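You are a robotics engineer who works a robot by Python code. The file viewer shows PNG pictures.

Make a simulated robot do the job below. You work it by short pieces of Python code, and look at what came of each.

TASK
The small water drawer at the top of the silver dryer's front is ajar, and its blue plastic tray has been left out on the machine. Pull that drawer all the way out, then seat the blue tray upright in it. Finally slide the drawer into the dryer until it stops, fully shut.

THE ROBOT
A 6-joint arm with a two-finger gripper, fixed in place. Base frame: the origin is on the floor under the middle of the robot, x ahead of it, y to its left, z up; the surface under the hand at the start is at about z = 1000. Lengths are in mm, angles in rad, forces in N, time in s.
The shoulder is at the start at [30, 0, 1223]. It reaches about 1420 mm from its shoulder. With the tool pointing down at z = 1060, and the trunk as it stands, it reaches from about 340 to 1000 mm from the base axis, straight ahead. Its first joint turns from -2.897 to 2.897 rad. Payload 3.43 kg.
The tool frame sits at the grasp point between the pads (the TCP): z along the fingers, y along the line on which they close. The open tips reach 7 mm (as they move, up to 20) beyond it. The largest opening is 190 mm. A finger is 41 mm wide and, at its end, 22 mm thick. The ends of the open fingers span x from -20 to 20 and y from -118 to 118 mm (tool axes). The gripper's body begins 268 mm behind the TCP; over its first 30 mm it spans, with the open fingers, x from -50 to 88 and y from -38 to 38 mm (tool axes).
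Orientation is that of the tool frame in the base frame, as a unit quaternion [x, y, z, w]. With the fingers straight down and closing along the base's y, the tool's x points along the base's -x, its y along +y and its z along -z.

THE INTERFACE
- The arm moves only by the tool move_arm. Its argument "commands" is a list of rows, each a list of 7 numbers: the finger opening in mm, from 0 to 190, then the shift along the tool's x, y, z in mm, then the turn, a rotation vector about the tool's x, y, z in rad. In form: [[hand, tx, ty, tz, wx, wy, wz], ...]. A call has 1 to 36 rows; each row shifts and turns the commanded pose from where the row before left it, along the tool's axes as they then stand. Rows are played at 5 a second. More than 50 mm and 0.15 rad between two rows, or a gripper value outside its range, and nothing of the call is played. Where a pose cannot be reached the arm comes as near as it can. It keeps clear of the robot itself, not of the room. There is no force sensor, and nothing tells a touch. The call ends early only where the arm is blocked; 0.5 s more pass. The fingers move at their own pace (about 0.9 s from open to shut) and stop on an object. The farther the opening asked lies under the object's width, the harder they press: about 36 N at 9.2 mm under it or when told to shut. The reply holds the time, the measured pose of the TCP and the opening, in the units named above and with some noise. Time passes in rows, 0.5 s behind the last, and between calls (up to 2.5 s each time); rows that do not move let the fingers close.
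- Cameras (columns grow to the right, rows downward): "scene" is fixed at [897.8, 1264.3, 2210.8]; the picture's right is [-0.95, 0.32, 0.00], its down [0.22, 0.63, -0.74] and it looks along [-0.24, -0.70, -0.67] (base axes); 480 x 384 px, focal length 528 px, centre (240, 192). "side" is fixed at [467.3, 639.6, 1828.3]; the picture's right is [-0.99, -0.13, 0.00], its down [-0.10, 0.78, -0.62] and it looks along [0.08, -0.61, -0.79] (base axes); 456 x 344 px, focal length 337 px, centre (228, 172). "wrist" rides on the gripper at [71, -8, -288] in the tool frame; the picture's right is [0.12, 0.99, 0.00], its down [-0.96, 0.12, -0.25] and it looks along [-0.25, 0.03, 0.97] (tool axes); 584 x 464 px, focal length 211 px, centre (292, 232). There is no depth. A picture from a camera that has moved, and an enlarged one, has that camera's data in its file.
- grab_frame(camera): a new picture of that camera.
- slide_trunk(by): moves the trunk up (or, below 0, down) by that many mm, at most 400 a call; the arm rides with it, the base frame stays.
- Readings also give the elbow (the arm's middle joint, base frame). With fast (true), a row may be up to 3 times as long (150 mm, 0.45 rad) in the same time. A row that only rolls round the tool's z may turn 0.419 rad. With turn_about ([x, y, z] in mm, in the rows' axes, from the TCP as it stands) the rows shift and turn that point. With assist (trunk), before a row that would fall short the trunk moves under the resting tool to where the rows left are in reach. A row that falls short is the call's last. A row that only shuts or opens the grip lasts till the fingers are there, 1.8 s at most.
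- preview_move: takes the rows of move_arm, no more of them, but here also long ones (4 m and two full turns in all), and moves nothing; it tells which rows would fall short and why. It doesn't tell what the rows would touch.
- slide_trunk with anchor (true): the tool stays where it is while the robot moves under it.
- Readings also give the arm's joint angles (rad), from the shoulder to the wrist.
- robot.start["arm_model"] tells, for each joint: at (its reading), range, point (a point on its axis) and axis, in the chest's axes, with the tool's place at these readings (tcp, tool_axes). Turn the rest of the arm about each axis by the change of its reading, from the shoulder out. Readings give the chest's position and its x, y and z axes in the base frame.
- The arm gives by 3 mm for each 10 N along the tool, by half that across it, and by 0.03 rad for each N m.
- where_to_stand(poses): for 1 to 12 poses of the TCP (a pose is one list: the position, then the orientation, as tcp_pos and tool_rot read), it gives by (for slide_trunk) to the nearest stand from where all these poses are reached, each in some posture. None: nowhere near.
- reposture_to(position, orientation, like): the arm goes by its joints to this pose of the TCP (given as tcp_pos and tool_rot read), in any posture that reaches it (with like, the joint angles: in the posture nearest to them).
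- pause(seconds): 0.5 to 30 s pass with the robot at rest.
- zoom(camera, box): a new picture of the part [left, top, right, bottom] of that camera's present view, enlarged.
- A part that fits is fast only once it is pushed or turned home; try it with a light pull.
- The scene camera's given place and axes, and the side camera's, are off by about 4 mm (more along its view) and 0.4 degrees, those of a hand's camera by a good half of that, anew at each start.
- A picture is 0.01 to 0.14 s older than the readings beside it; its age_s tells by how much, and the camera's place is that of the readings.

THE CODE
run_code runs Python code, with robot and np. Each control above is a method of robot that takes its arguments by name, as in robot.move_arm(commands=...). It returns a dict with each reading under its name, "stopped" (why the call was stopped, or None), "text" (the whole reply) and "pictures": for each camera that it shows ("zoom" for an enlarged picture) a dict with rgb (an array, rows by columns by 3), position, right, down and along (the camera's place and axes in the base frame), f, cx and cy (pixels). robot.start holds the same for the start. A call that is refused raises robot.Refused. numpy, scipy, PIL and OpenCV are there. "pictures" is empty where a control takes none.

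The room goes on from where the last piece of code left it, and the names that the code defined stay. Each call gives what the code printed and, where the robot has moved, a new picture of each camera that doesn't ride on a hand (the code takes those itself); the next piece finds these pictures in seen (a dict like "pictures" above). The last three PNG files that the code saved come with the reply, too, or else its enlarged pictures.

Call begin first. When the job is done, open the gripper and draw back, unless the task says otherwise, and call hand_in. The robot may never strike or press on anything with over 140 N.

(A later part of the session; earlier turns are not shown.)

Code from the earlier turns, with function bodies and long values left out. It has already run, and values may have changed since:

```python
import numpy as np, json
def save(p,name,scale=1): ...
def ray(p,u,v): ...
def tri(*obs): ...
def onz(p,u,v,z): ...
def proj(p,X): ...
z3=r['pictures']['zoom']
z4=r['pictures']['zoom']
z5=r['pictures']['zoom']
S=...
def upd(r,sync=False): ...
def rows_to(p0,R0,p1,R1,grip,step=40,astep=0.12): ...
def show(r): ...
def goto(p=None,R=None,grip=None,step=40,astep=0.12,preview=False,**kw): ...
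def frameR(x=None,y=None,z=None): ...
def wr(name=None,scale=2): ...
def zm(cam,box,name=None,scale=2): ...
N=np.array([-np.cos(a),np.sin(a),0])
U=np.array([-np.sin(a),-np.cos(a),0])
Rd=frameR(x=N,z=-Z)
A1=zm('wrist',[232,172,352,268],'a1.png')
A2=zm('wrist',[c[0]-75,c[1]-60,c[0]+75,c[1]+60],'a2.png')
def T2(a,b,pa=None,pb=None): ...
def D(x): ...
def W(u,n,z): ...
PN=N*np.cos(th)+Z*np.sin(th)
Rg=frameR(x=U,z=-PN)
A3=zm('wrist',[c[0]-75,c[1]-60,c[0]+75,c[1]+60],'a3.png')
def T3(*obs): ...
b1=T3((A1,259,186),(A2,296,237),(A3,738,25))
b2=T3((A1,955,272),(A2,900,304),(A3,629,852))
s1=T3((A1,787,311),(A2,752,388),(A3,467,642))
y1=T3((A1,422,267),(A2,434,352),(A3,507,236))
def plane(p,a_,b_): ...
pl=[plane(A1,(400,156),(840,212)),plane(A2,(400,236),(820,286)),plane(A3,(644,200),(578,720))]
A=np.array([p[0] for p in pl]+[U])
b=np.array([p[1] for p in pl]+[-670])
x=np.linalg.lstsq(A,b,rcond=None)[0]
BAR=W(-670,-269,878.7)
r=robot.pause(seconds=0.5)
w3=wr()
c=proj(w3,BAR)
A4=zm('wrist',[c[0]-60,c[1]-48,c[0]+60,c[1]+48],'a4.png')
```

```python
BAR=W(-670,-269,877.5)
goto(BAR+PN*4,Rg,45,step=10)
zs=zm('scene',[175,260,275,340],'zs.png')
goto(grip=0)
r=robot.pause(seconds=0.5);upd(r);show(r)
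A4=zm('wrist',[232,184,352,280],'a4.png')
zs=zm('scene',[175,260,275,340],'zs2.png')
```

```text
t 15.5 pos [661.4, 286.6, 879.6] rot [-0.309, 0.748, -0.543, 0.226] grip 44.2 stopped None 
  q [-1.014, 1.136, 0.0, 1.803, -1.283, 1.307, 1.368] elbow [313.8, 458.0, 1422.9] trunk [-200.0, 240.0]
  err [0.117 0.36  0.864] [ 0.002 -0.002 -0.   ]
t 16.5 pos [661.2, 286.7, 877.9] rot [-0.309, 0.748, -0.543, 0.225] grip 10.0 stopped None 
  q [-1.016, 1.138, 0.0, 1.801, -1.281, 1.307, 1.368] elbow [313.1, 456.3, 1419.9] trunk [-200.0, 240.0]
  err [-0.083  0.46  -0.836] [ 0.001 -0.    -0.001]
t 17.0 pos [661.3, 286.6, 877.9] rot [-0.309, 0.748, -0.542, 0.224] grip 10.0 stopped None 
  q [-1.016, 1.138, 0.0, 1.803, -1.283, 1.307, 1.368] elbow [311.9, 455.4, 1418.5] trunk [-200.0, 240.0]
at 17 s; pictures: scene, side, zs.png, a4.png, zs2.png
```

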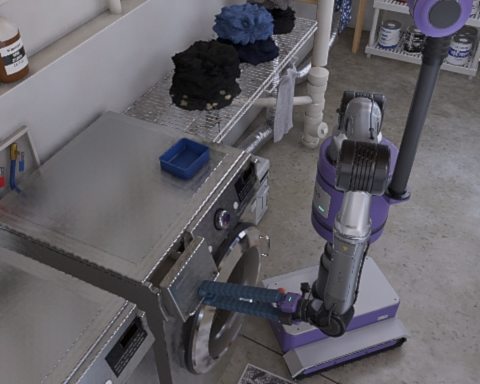

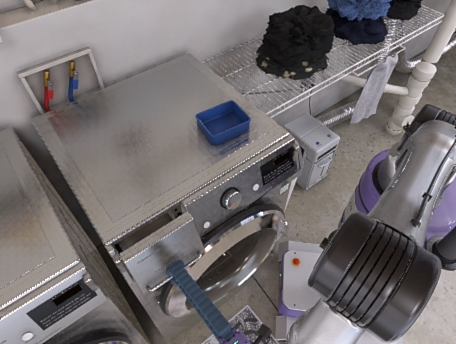

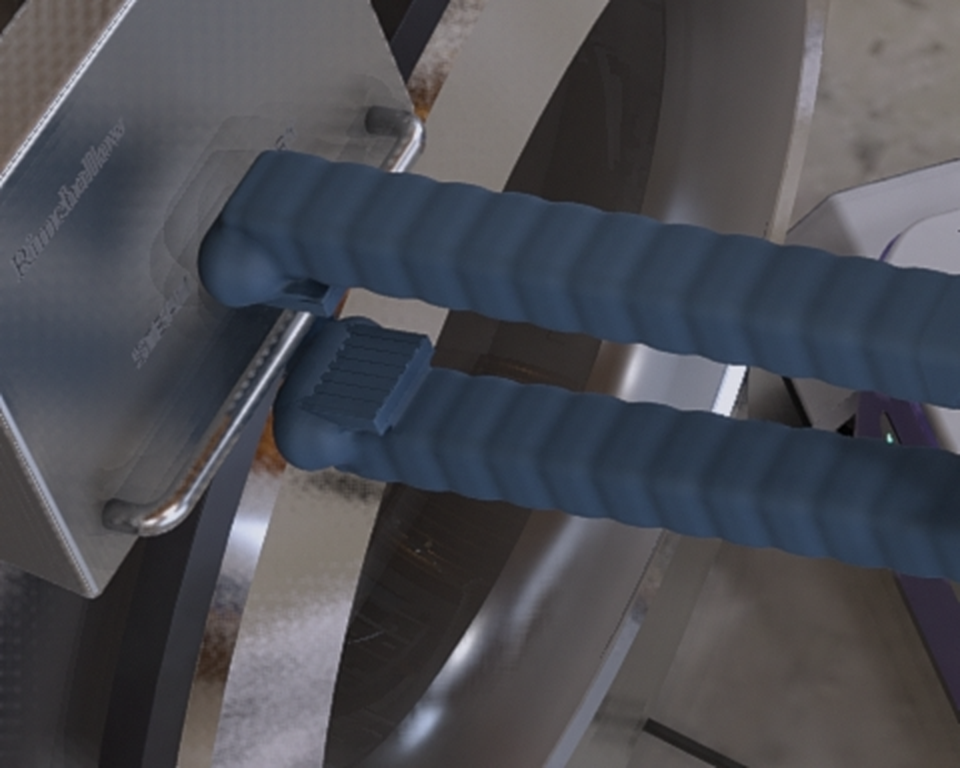

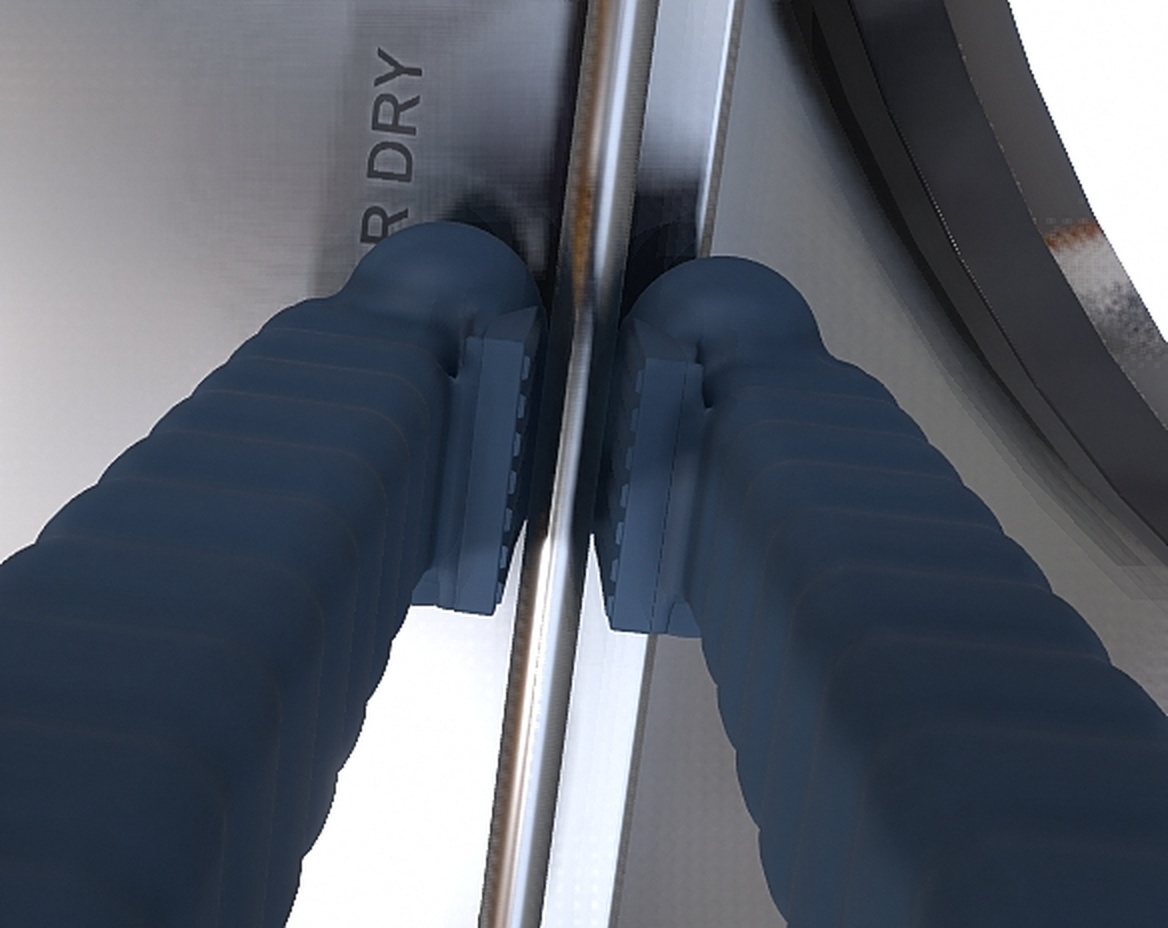

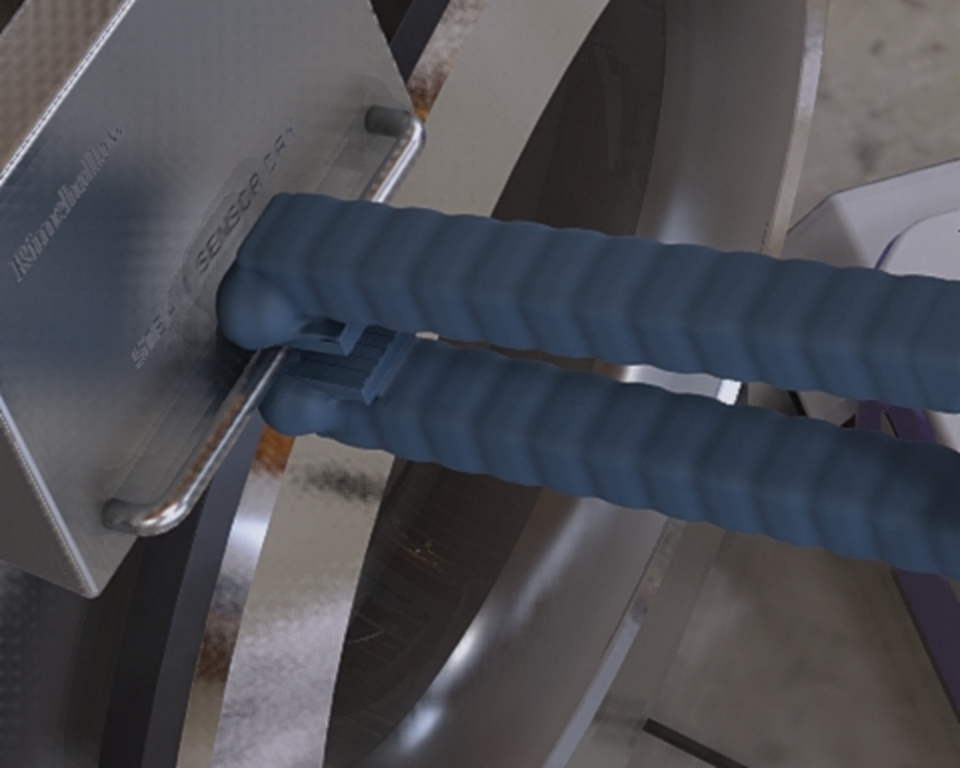

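```python
G0=S['pos'].copy()
def pull(d,step=8):
    rows=rows_to(S['pos'],S['R'],G0+N*d,Rg,0,step)
    r=robot.move_arm(commands=rows);upd(r);S['pos']=G0+N*d
    e=D(S['mpos']-S['pos'])
    print(d,'err u,n,z',e,'grip',r['grip_width'],'rot',(S['mR']*Rg.inv()).as_rotvec(),r['stopped'])
    if r['stopped']: print(r['text'])
    return e,r
for d in (15,30,50,70):
    e,r=pull(d)
    if e[1]<-7 or r['stopped'] or r['grip_width']<6: break
zs=zm('scene',[150,220,290,332],'zs.png')
zs=zm('side',[100,190,240,320],'zs2.png')
```

```text
15 err u,n,z [-1.044 -2.241  0.364] grip 10.0 rot [ 0.002  0.002 -0.002] None
30 err u,n,z [-0.691 -1.331 -0.236] grip 10.0 rot [ 0.002  0.002 -0.002] None
50 err u,n,z [ 0.299  1.013 -0.136] grip 10.0 rot [ 0.002  0.002 -0.002] None
70 err u,n,z [-0.62  -0.107 -1.036] grip 10.0 rot [ 0.002  0.002 -0.002] None
at 20 s; pictures: scene, side, zs.png, zs2.png
```

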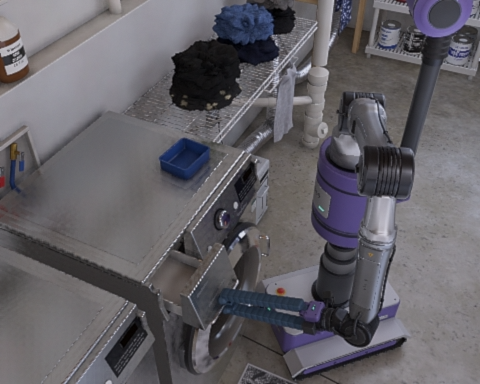

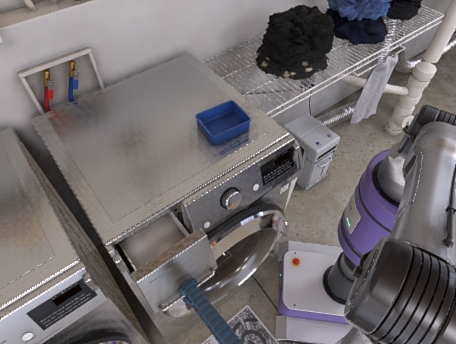

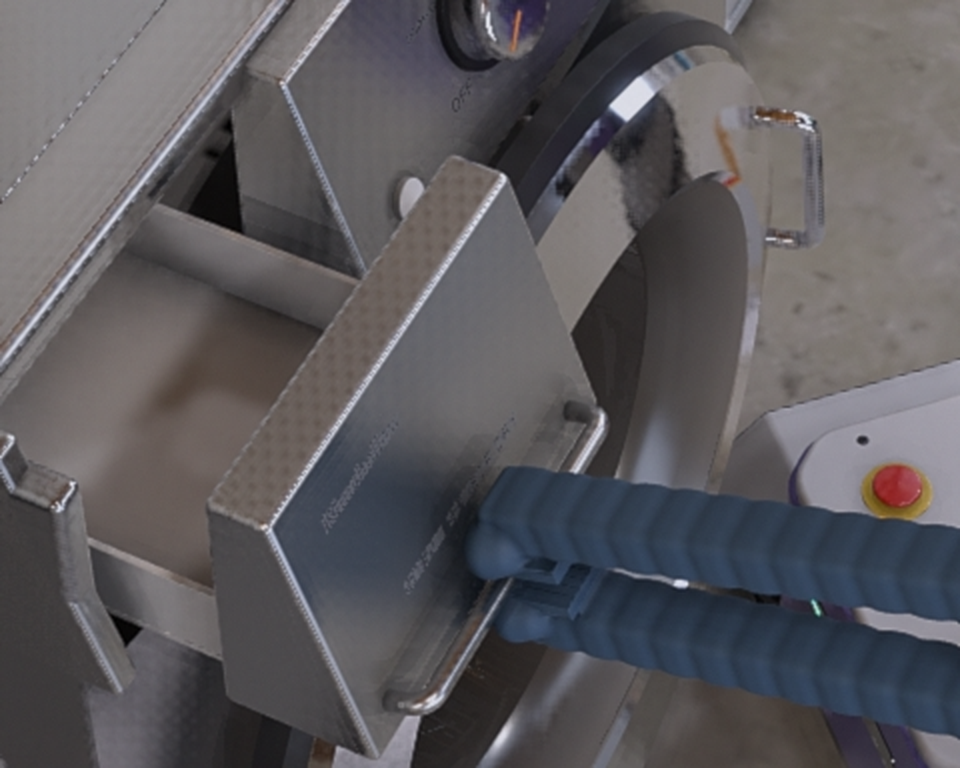

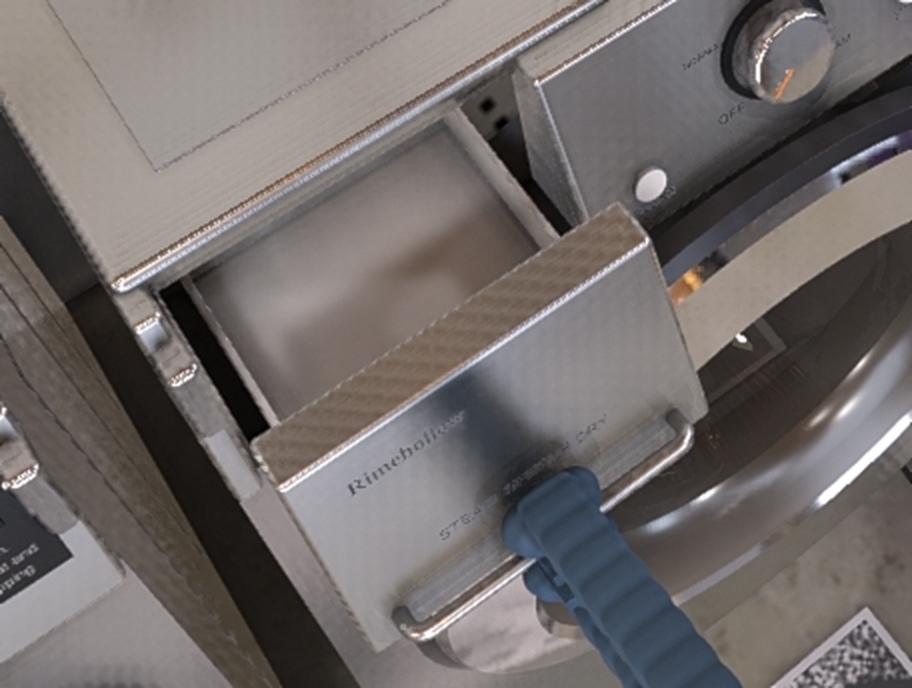

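```python
for d in range(76,131,6):
    e,r=pull(d,6)
    if e[1]<-5 or r['stopped'] or r['grip_width']<7: break
zs=zm('scene',[150,220,290,332],'zs.png')
zs=zm('side',[100,190,240,320],'zs2.png')
A5=zm('wrist',[232,184,352,280],'a4.png')
```

```text
76 err u,n,z [-1.186 -1.44  -0.036] grip 10.0 rot [ 0.002  0.002 -0.002] None
82 err u,n,z [-1.61  -0.652 -0.236] grip 10.0 rot [ 0.002  0.002 -0.002] None
88 err u,n,z [-0.62  -1.561  0.064] grip 10.0 rot [ 0.003  0.005 -0.002] None
94 err u,n,z [-1.539 -0.843 -0.036] grip 10.0 rot [ 0.002  0.003 -0.001] None
100 err u,n,z [-0.974  0.228 -0.636] grip 10.0 rot [ 0.002  0.    -0.001] None
106 err u,n,z [-0.408  0.592 -1.536] grip 10.0 rot [ 0.002  0.    -0.001] None
112 err u,n,z [-2.105  1.097 -0.436] grip 10.0 rot [ 0.002  0.    -0.001] None
118 err u,n,z [-0.267  0.895  0.064] grip 10.0 rot [ 0.002  0.    -0.001] None
124 err u,n,z [ 0.158  0.128 -0.536] grip 10.0 rot [ 0.002  0.    -0.001] None
130 err u,n,z [-0.761  0.28  -0.036] grip 10.0 rot [ 0.002  0.    -0.001] None
at 27 s; pictures: scene, side, zs.png, zs2.png, a4.png
```

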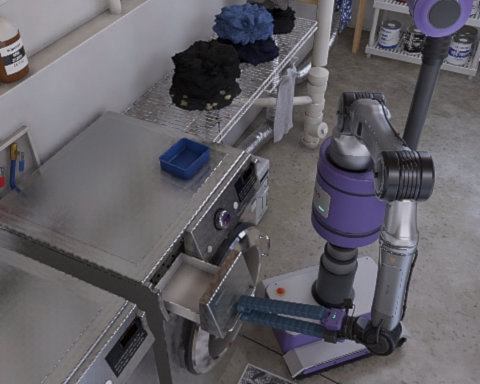

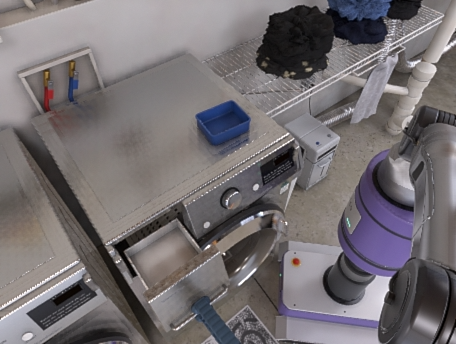

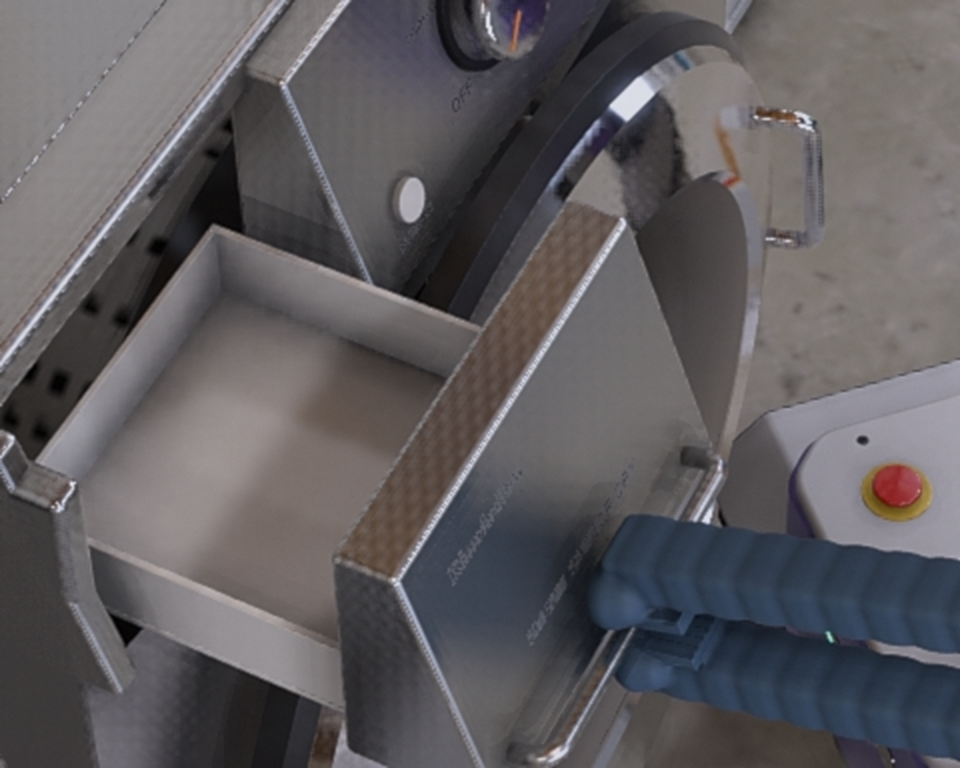

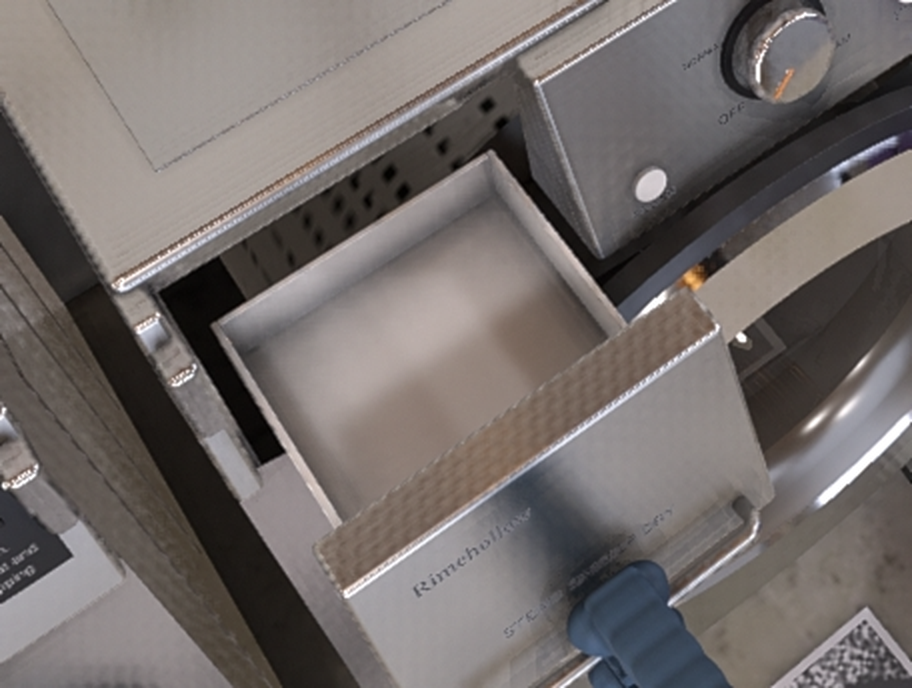

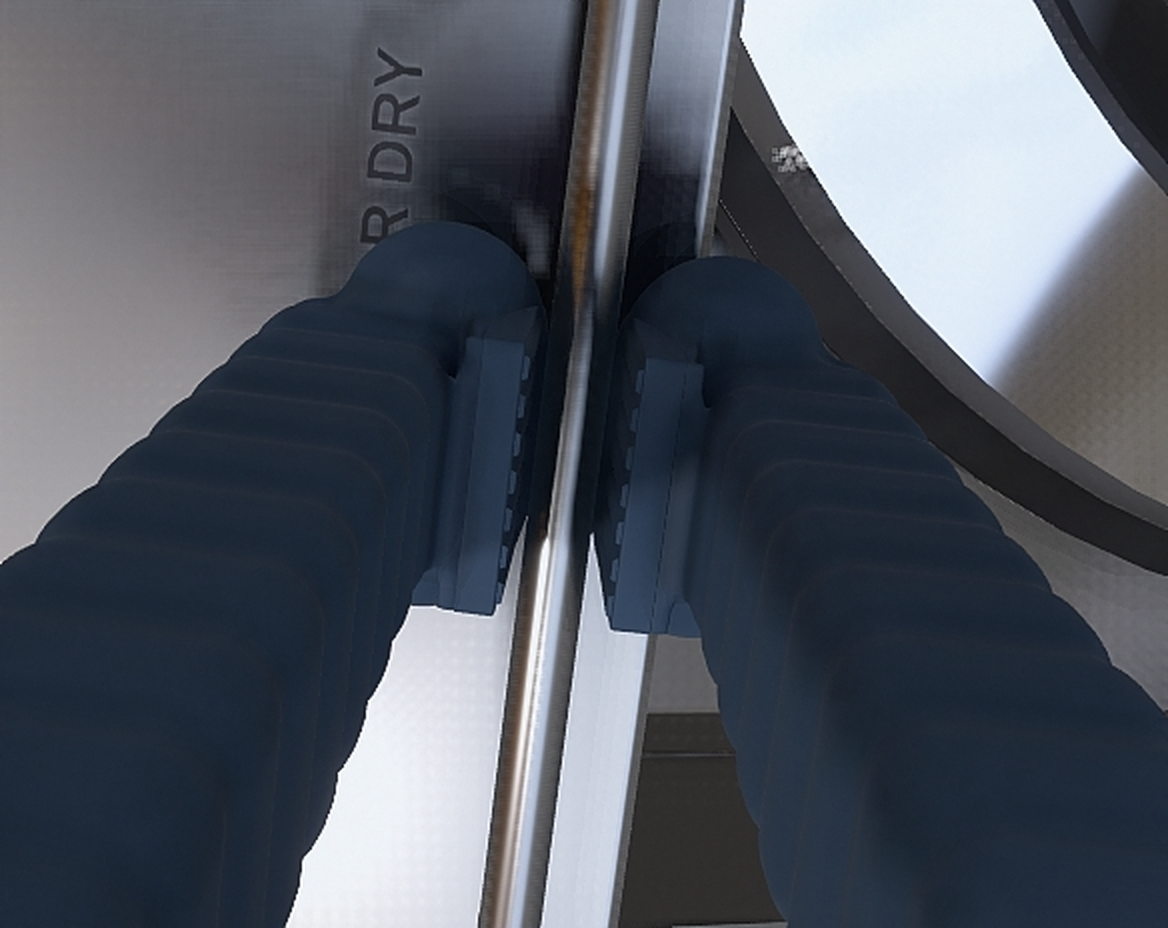

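```python
for d in range(134,159,4):
    e,r=pull(d,6)
    if e[1]<-4.5 or r['stopped'] or r['grip_width']<8: break
zs=zm('scene',[150,220,290,332],'zs.png')
zs=zm('side',[100,200,240,330],'zs2.png')
A5=zm('wrist',[232,184,352,280],'a4.png')
```

```text
134 err u,n,z [-0.62   0.522 -0.936] grip 10.0 rot [ 0.002  0.    -0.001] None
138 err u,n,z [-1.469  0.199 -1.936] grip 10.0 rot [ 0.002  0.    -0.001] None
142 err u,n,z [-0.62   0.018 -0.536] grip 10.0 rot [ 0.     0.001 -0.005] None
146 err u,n,z [-0.054 -1.437 -0.736] grip 10.0 rot [ 0.     0.001 -0.005] None
150 err u,n,z [-0.832 -0.558 -0.236] grip 10.0 rot [ 0.     0.001 -0.005] None
154 err u,n,z [-0.054 -0.669 -0.836] grip 10.0 rot [ 0.     0.001 -0.005] None
158 err u,n,z [-1.115 -0.355  0.164] grip 10.0 rot [ 0.     0.001 -0.005] None
at 31 s; pictures: scene, side, zs.png, zs2.png, a4.png
```

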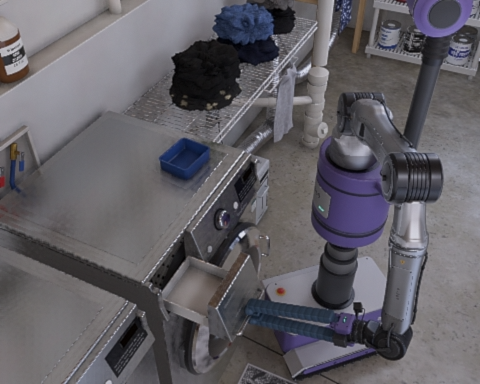

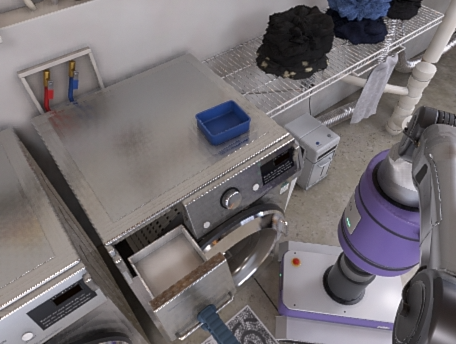

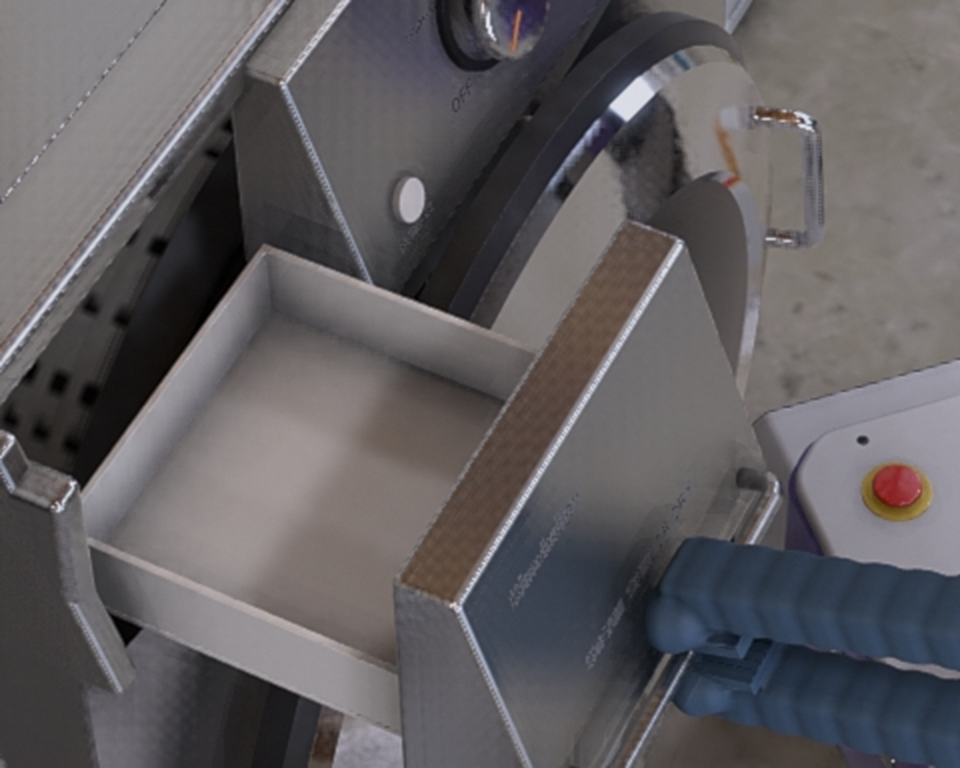

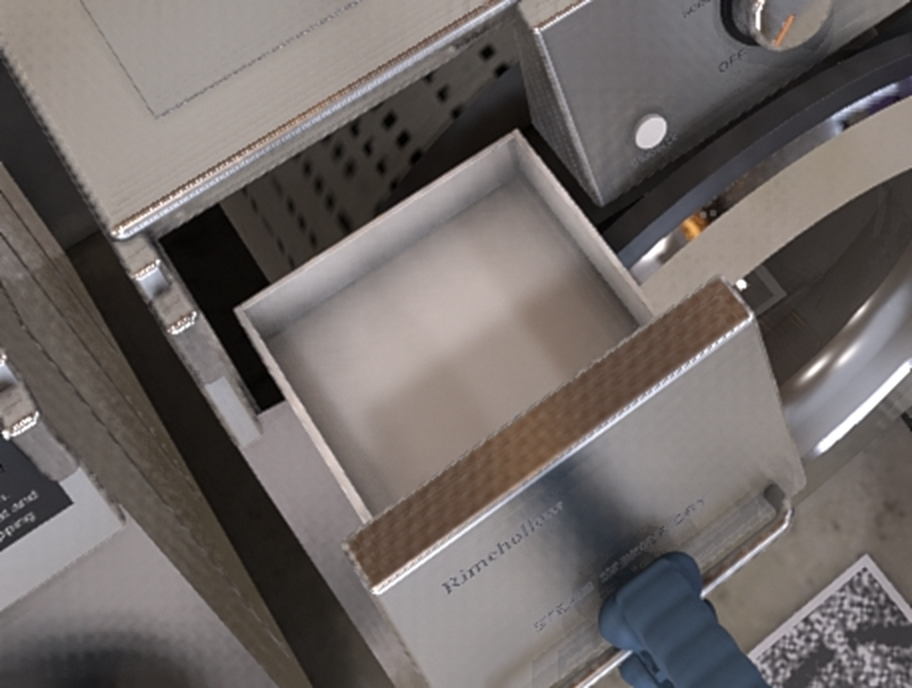

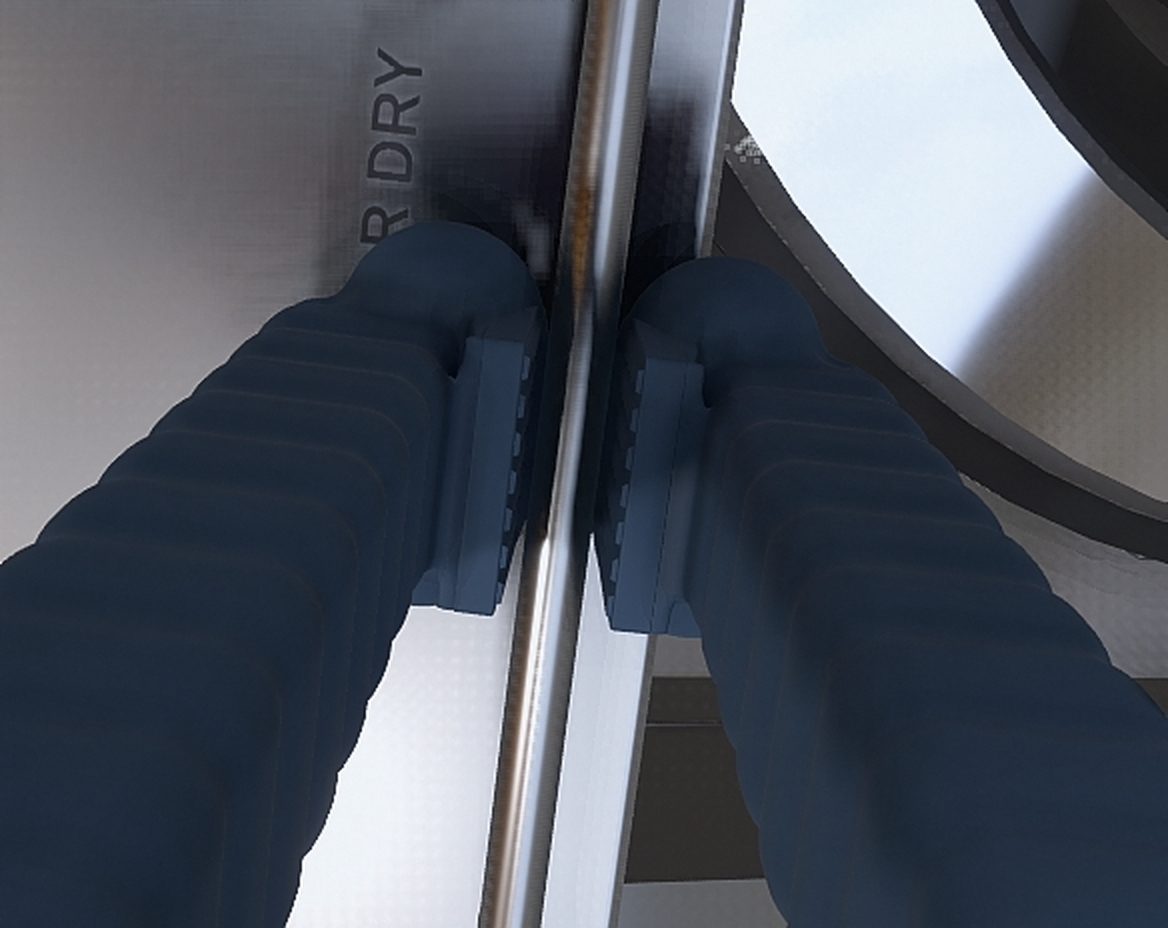

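```python
for d in range(162,187,4):
    e,r=pull(d,6)
    if e[1]<-4.5 or r['stopped'] or r['grip_width']<8: break
zs=zm('scene',[150,230,290,342],'zs.png')
zs=zm('side',[100,200,240,330],'zs2.png')
A5=zm('wrist',[232,184,352,280],'a4.png')
```

```text
162 err u,n,z [-1.398 -0.395 -0.836] grip 10.0 rot [0.002 0.001 0.001] None
166 err u,n,z [-1.398 -4.395 -0.836] grip 10.0 rot [0.002 0.001 0.001] None
170 err u,n,z [-1.398 -8.395 -0.836] grip 10.0 rot [ 0.003 -0.     0.002] None
at 33 s; pictures: scene, side, zs.png, zs2.png, a4.png
```

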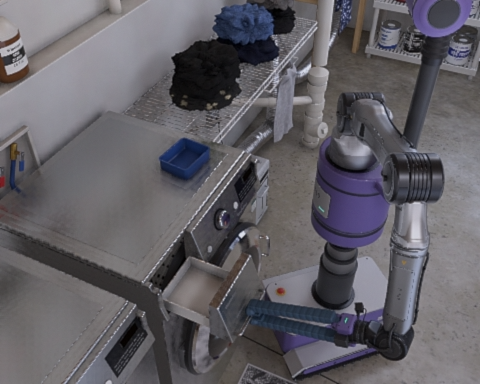

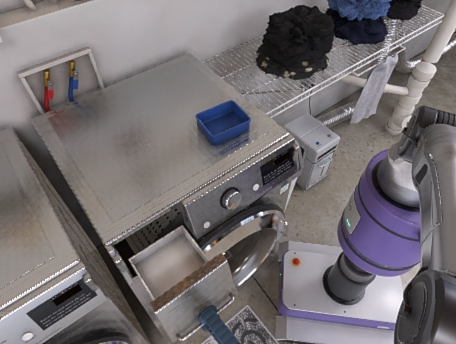

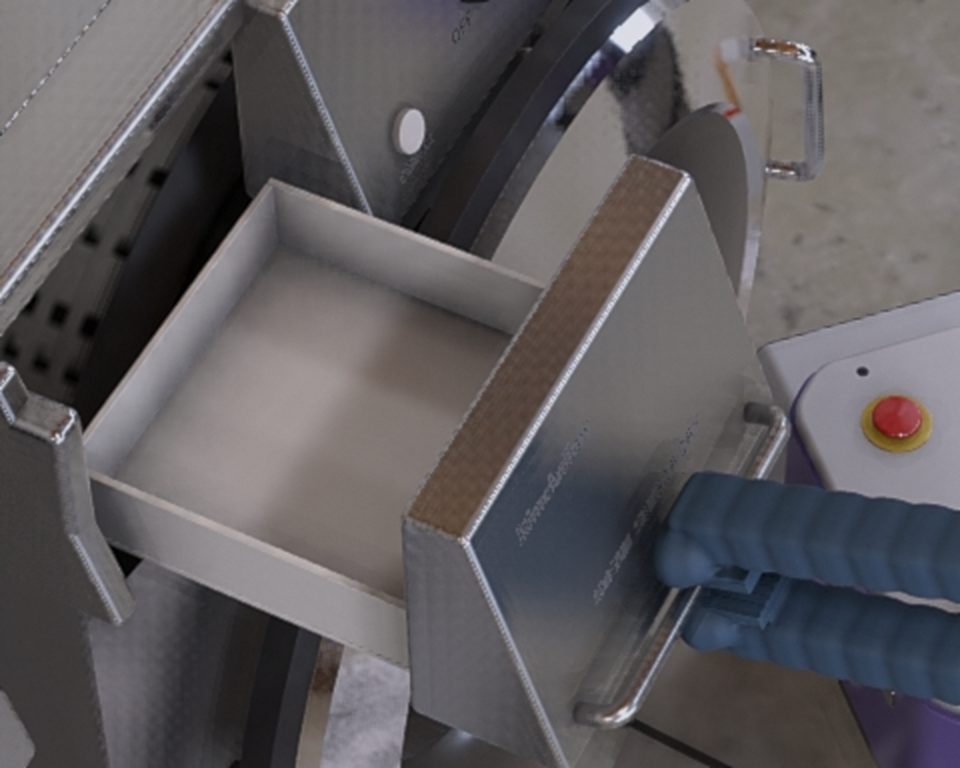

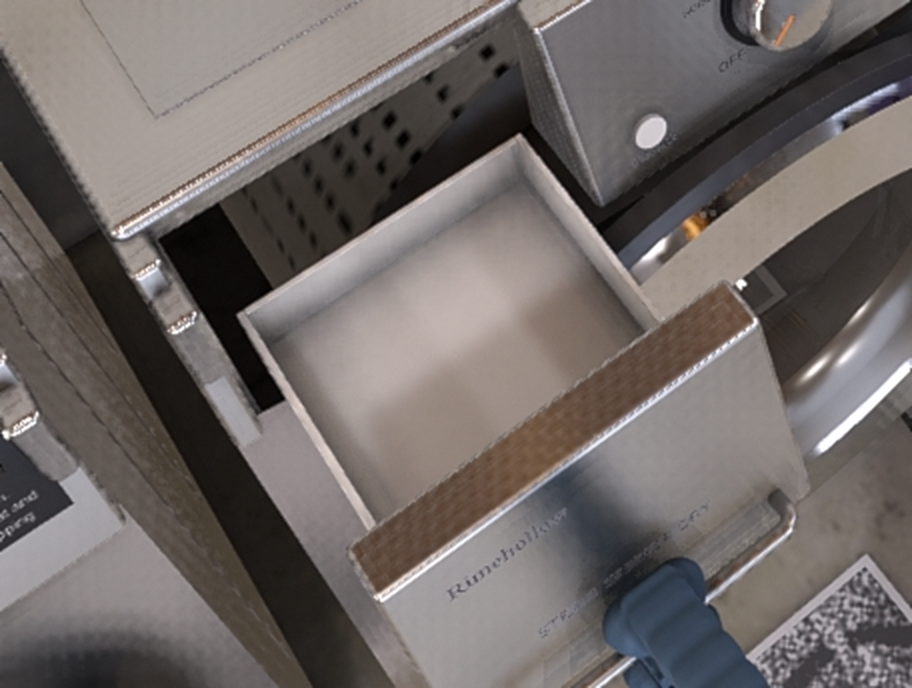

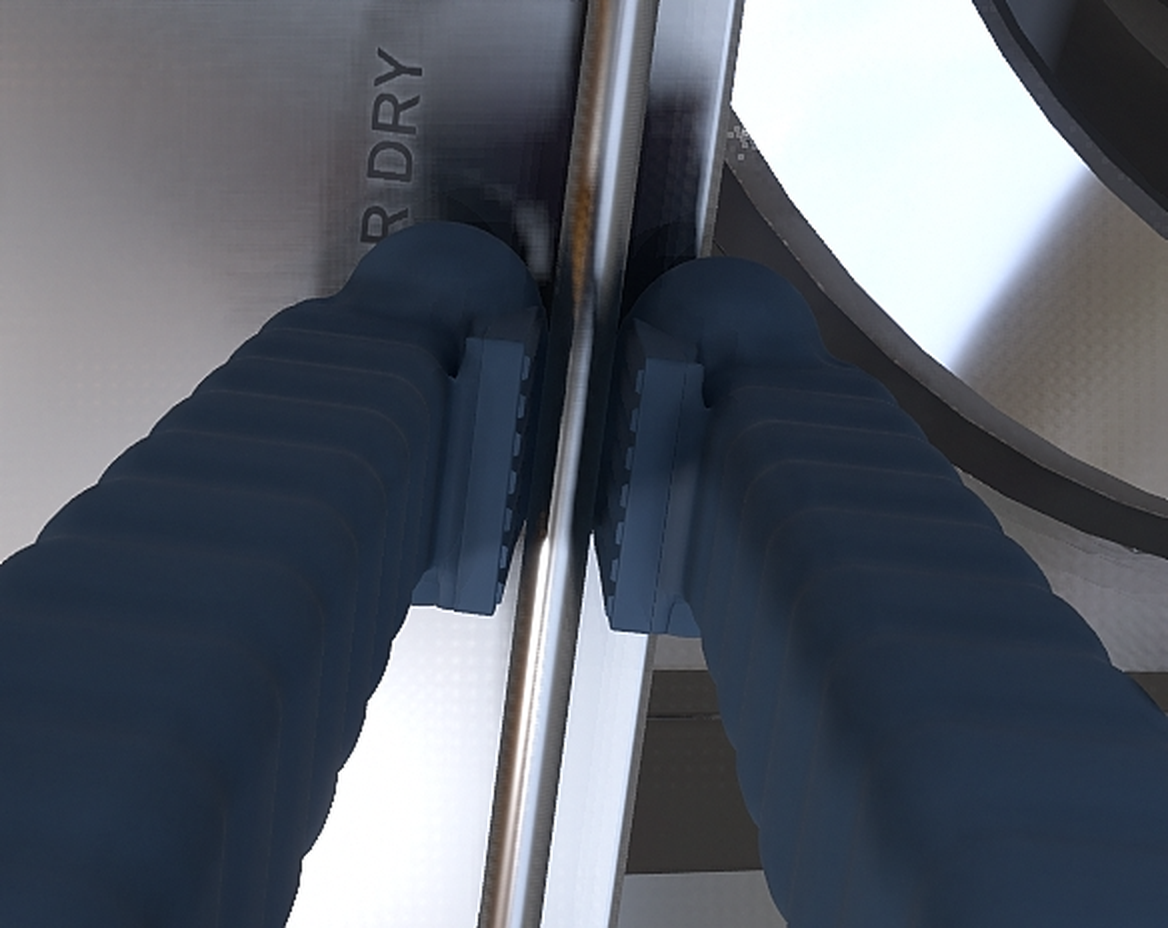

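```python
e,r=pull(166,6)
e,r=pull(163.5,6)
print(D(S['mpos']-G0))
```

```text
166 err u,n,z [-1.327 -4.325 -0.836] grip 10.0 rot [0.004 0.    0.002] None
163.5 err u,n,z [-1.327 -1.825 -0.836] grip 10.0 rot [0.004 0.    0.002] None
[ -1.327 161.675  -0.836]
at 33 s; pictures: scene, side
```

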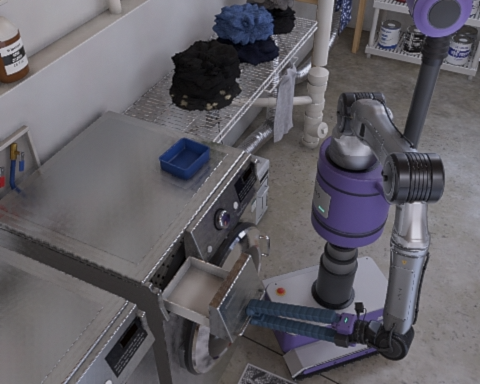

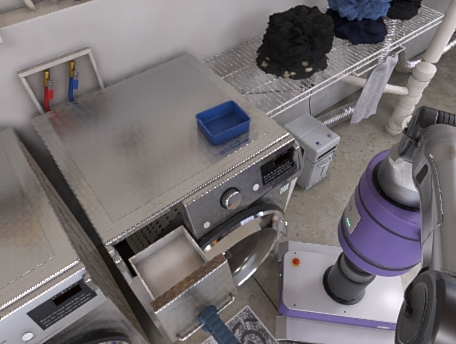

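```python
goto(grip=45)
goto(S['pos']+PN*70,step=20)
goto(W(-670,-30,1100),step=40)
goto(W(-670,-200,1120),Rd,190,astep=0.1)
r=robot.pause(seconds=0.7);upd(r);show(r)
w=wr('w.png')
c=proj(w,W(-670,-270,920));print(c)
B1=zm('wrist',[c[0]-70,c[1]-56,c[0]+70,c[1]+56],'b1.png')
```

```text
t 34.8 pos [545.9, 404.1, 881.2] rot [-0.312, 0.747, -0.542, 0.225] grip 44.1 stopped None 
  q [-1.237, 1.166, 0.0, 1.651, -1.051, 1.407, 1.278] elbow [209.0, 510.5, 1405.2] trunk [-200.0, 240.0]
  err [0.229 2.248 2.464] [0.    0.003 0.004]
t 36.1 pos [500.4, 450.7, 901.8] rot [-0.311, 0.748, -0.542, 0.226] grip 44.1 stopped None 
  q [-1.316, 1.157, 0.0, 1.576, -0.97, 1.473, 1.22] elbow [165.7, 525.2, 1411.2] trunk [-200.0, 240.0]
  err [1.804 1.773 1.433] [0.002 0.001 0.003]
t 37.6 pos [496.6, 451.5, 1100.0] rot [-0.312, 0.75, -0.538, 0.226] grip 44.1 stopped None 
  q [-1.319, 0.867, 0.0, 1.653, -0.958, 1.588, 1.045] elbow [147.5, 448.1, 1558.9] trunk [-200.0, 240.0]
  err [ 1.625 -1.048  0.   ] [0.01  0.005 0.005]
t 42.6 pos [614.4, 332.9, 1123.1] rot [0.383, 0.924, 0.0, 0.001] grip 190.0 stopped None 
  q [-0.52, 0.433, 0.0, 1.676, -0.003, 1.033, 1.307] elbow [273.7, 139.2, 1720.2] trunk [-200.0, 240.0]
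  err [-0.783  0.56   3.1  ] [-0.001 -0.002 -0.   ]
t 43.3 pos [614.5, 332.7, 1123.1] rot [0.383, 0.924, 0.0, 0.001] grip 190.0 stopped None 
  q [-0.52, 0.433, 0.0, 1.676, -0.003, 1.033, 1.307] elbow [273.7, 139.2, 1720.2] trunk [-200.0, 240.0]
[288.374 238.451]
at 43 s; pictures: scene, side, w.png, b1.png
```

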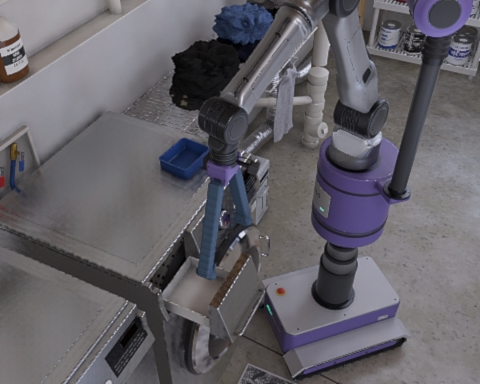

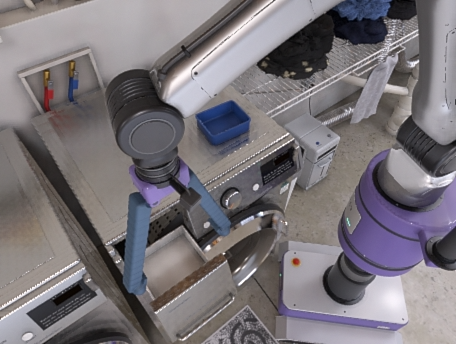

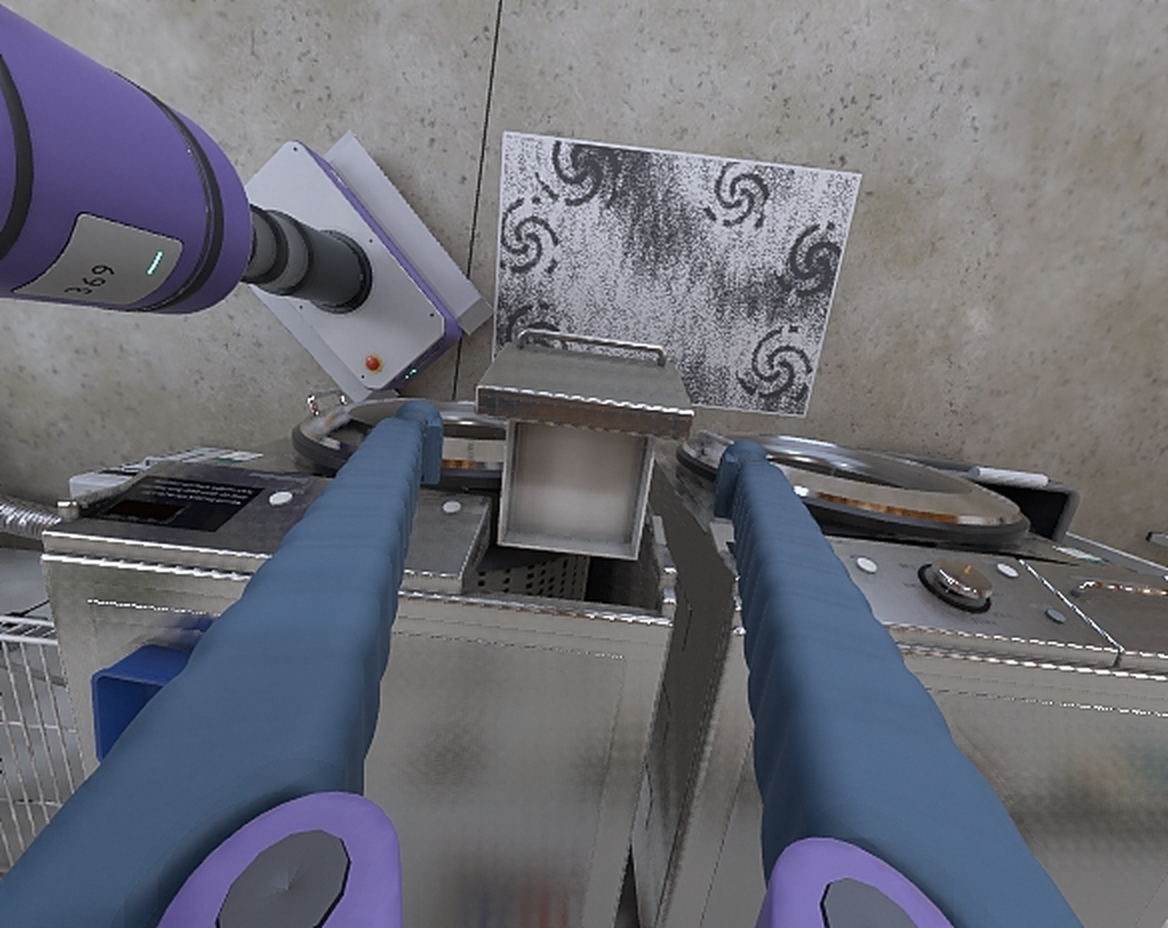

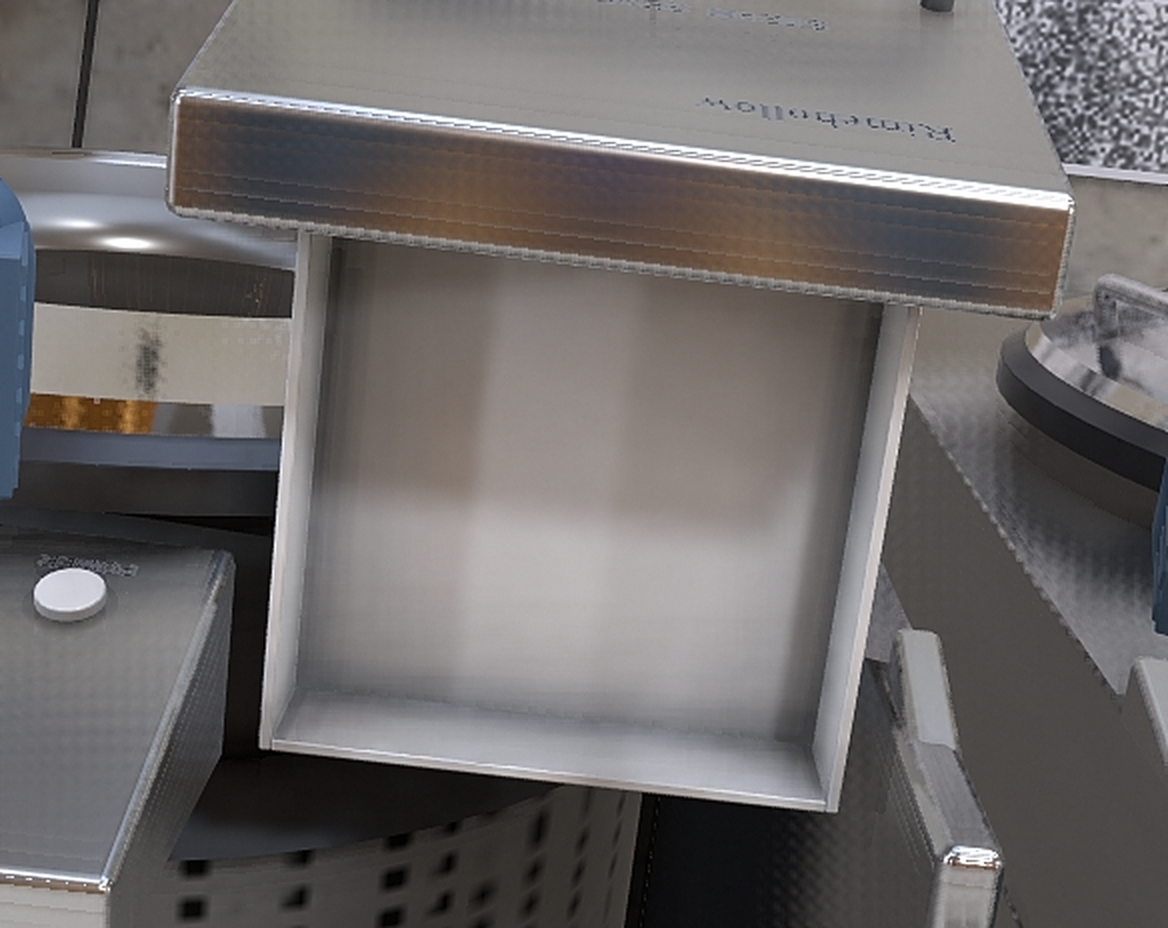

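```python
goto(W(-670,-420,1120),Rd)
r=robot.pause(seconds=0.7);upd(r);show(r)
w=wr()
c=proj(w,W(-670,-250,920));print(c)
B2=zm('wrist',[c[0]-80,c[1]-64,c[0]+80,c[1]+64],'b2.png')
# tray from first views
for k,o in {'c1':[(z5,612,138),(z3,722,305),(z4,765,275)],'c2':[(z5,240,385),(z3,525,113),(z4,470,153)],'c3':[(z5,545,833),(z3,152,275),(z4,180,400)],'c4':[(z5,912,612),(z3,335,486),(z4,485,528)]}.items():
    print(k,end=' ');T3(*o)
```

```text
t 44.9 pos [769.0, 179.6, 1123.6] rot [0.383, 0.924, 0.001, -0.004] grip 190.0 stopped None 
  q [-0.236, 0.583, 0.0, 1.407, 0.005, 1.155, 1.019] elbow [373.6, 81.1, 1674.7] trunk [-200.0, 240.0]
  err [-1.746  2.823  3.6  ] [ 0.005  0.007 -0.   ]
t 45.6 pos [770.6, 179.8, 1123.7] rot [0.383, 0.924, -0.002, 0.001] grip 190.0 stopped None 
  q [-0.239, 0.579, 0.0, 1.414, -0.003, 1.148, 1.026] elbow [366.1, 80.1, 1674.6] trunk [-200.0, 240.0]
[299.943 131.739]
c1 [-211.811 -503.204 1048.261] [1.1, 4.8, 5.7]
c2 [-203.339 -613.393 1050.778] [1.2, 5.1, 6.2]
c3 [-346.746 -626.919 1049.647] [1.3, 6.5, 7.6]
c4 [-356.5   -515.376 1049.378] [1.3, 6.7, 7.7]
at 46 s; pictures: scene, side, b2.png
```

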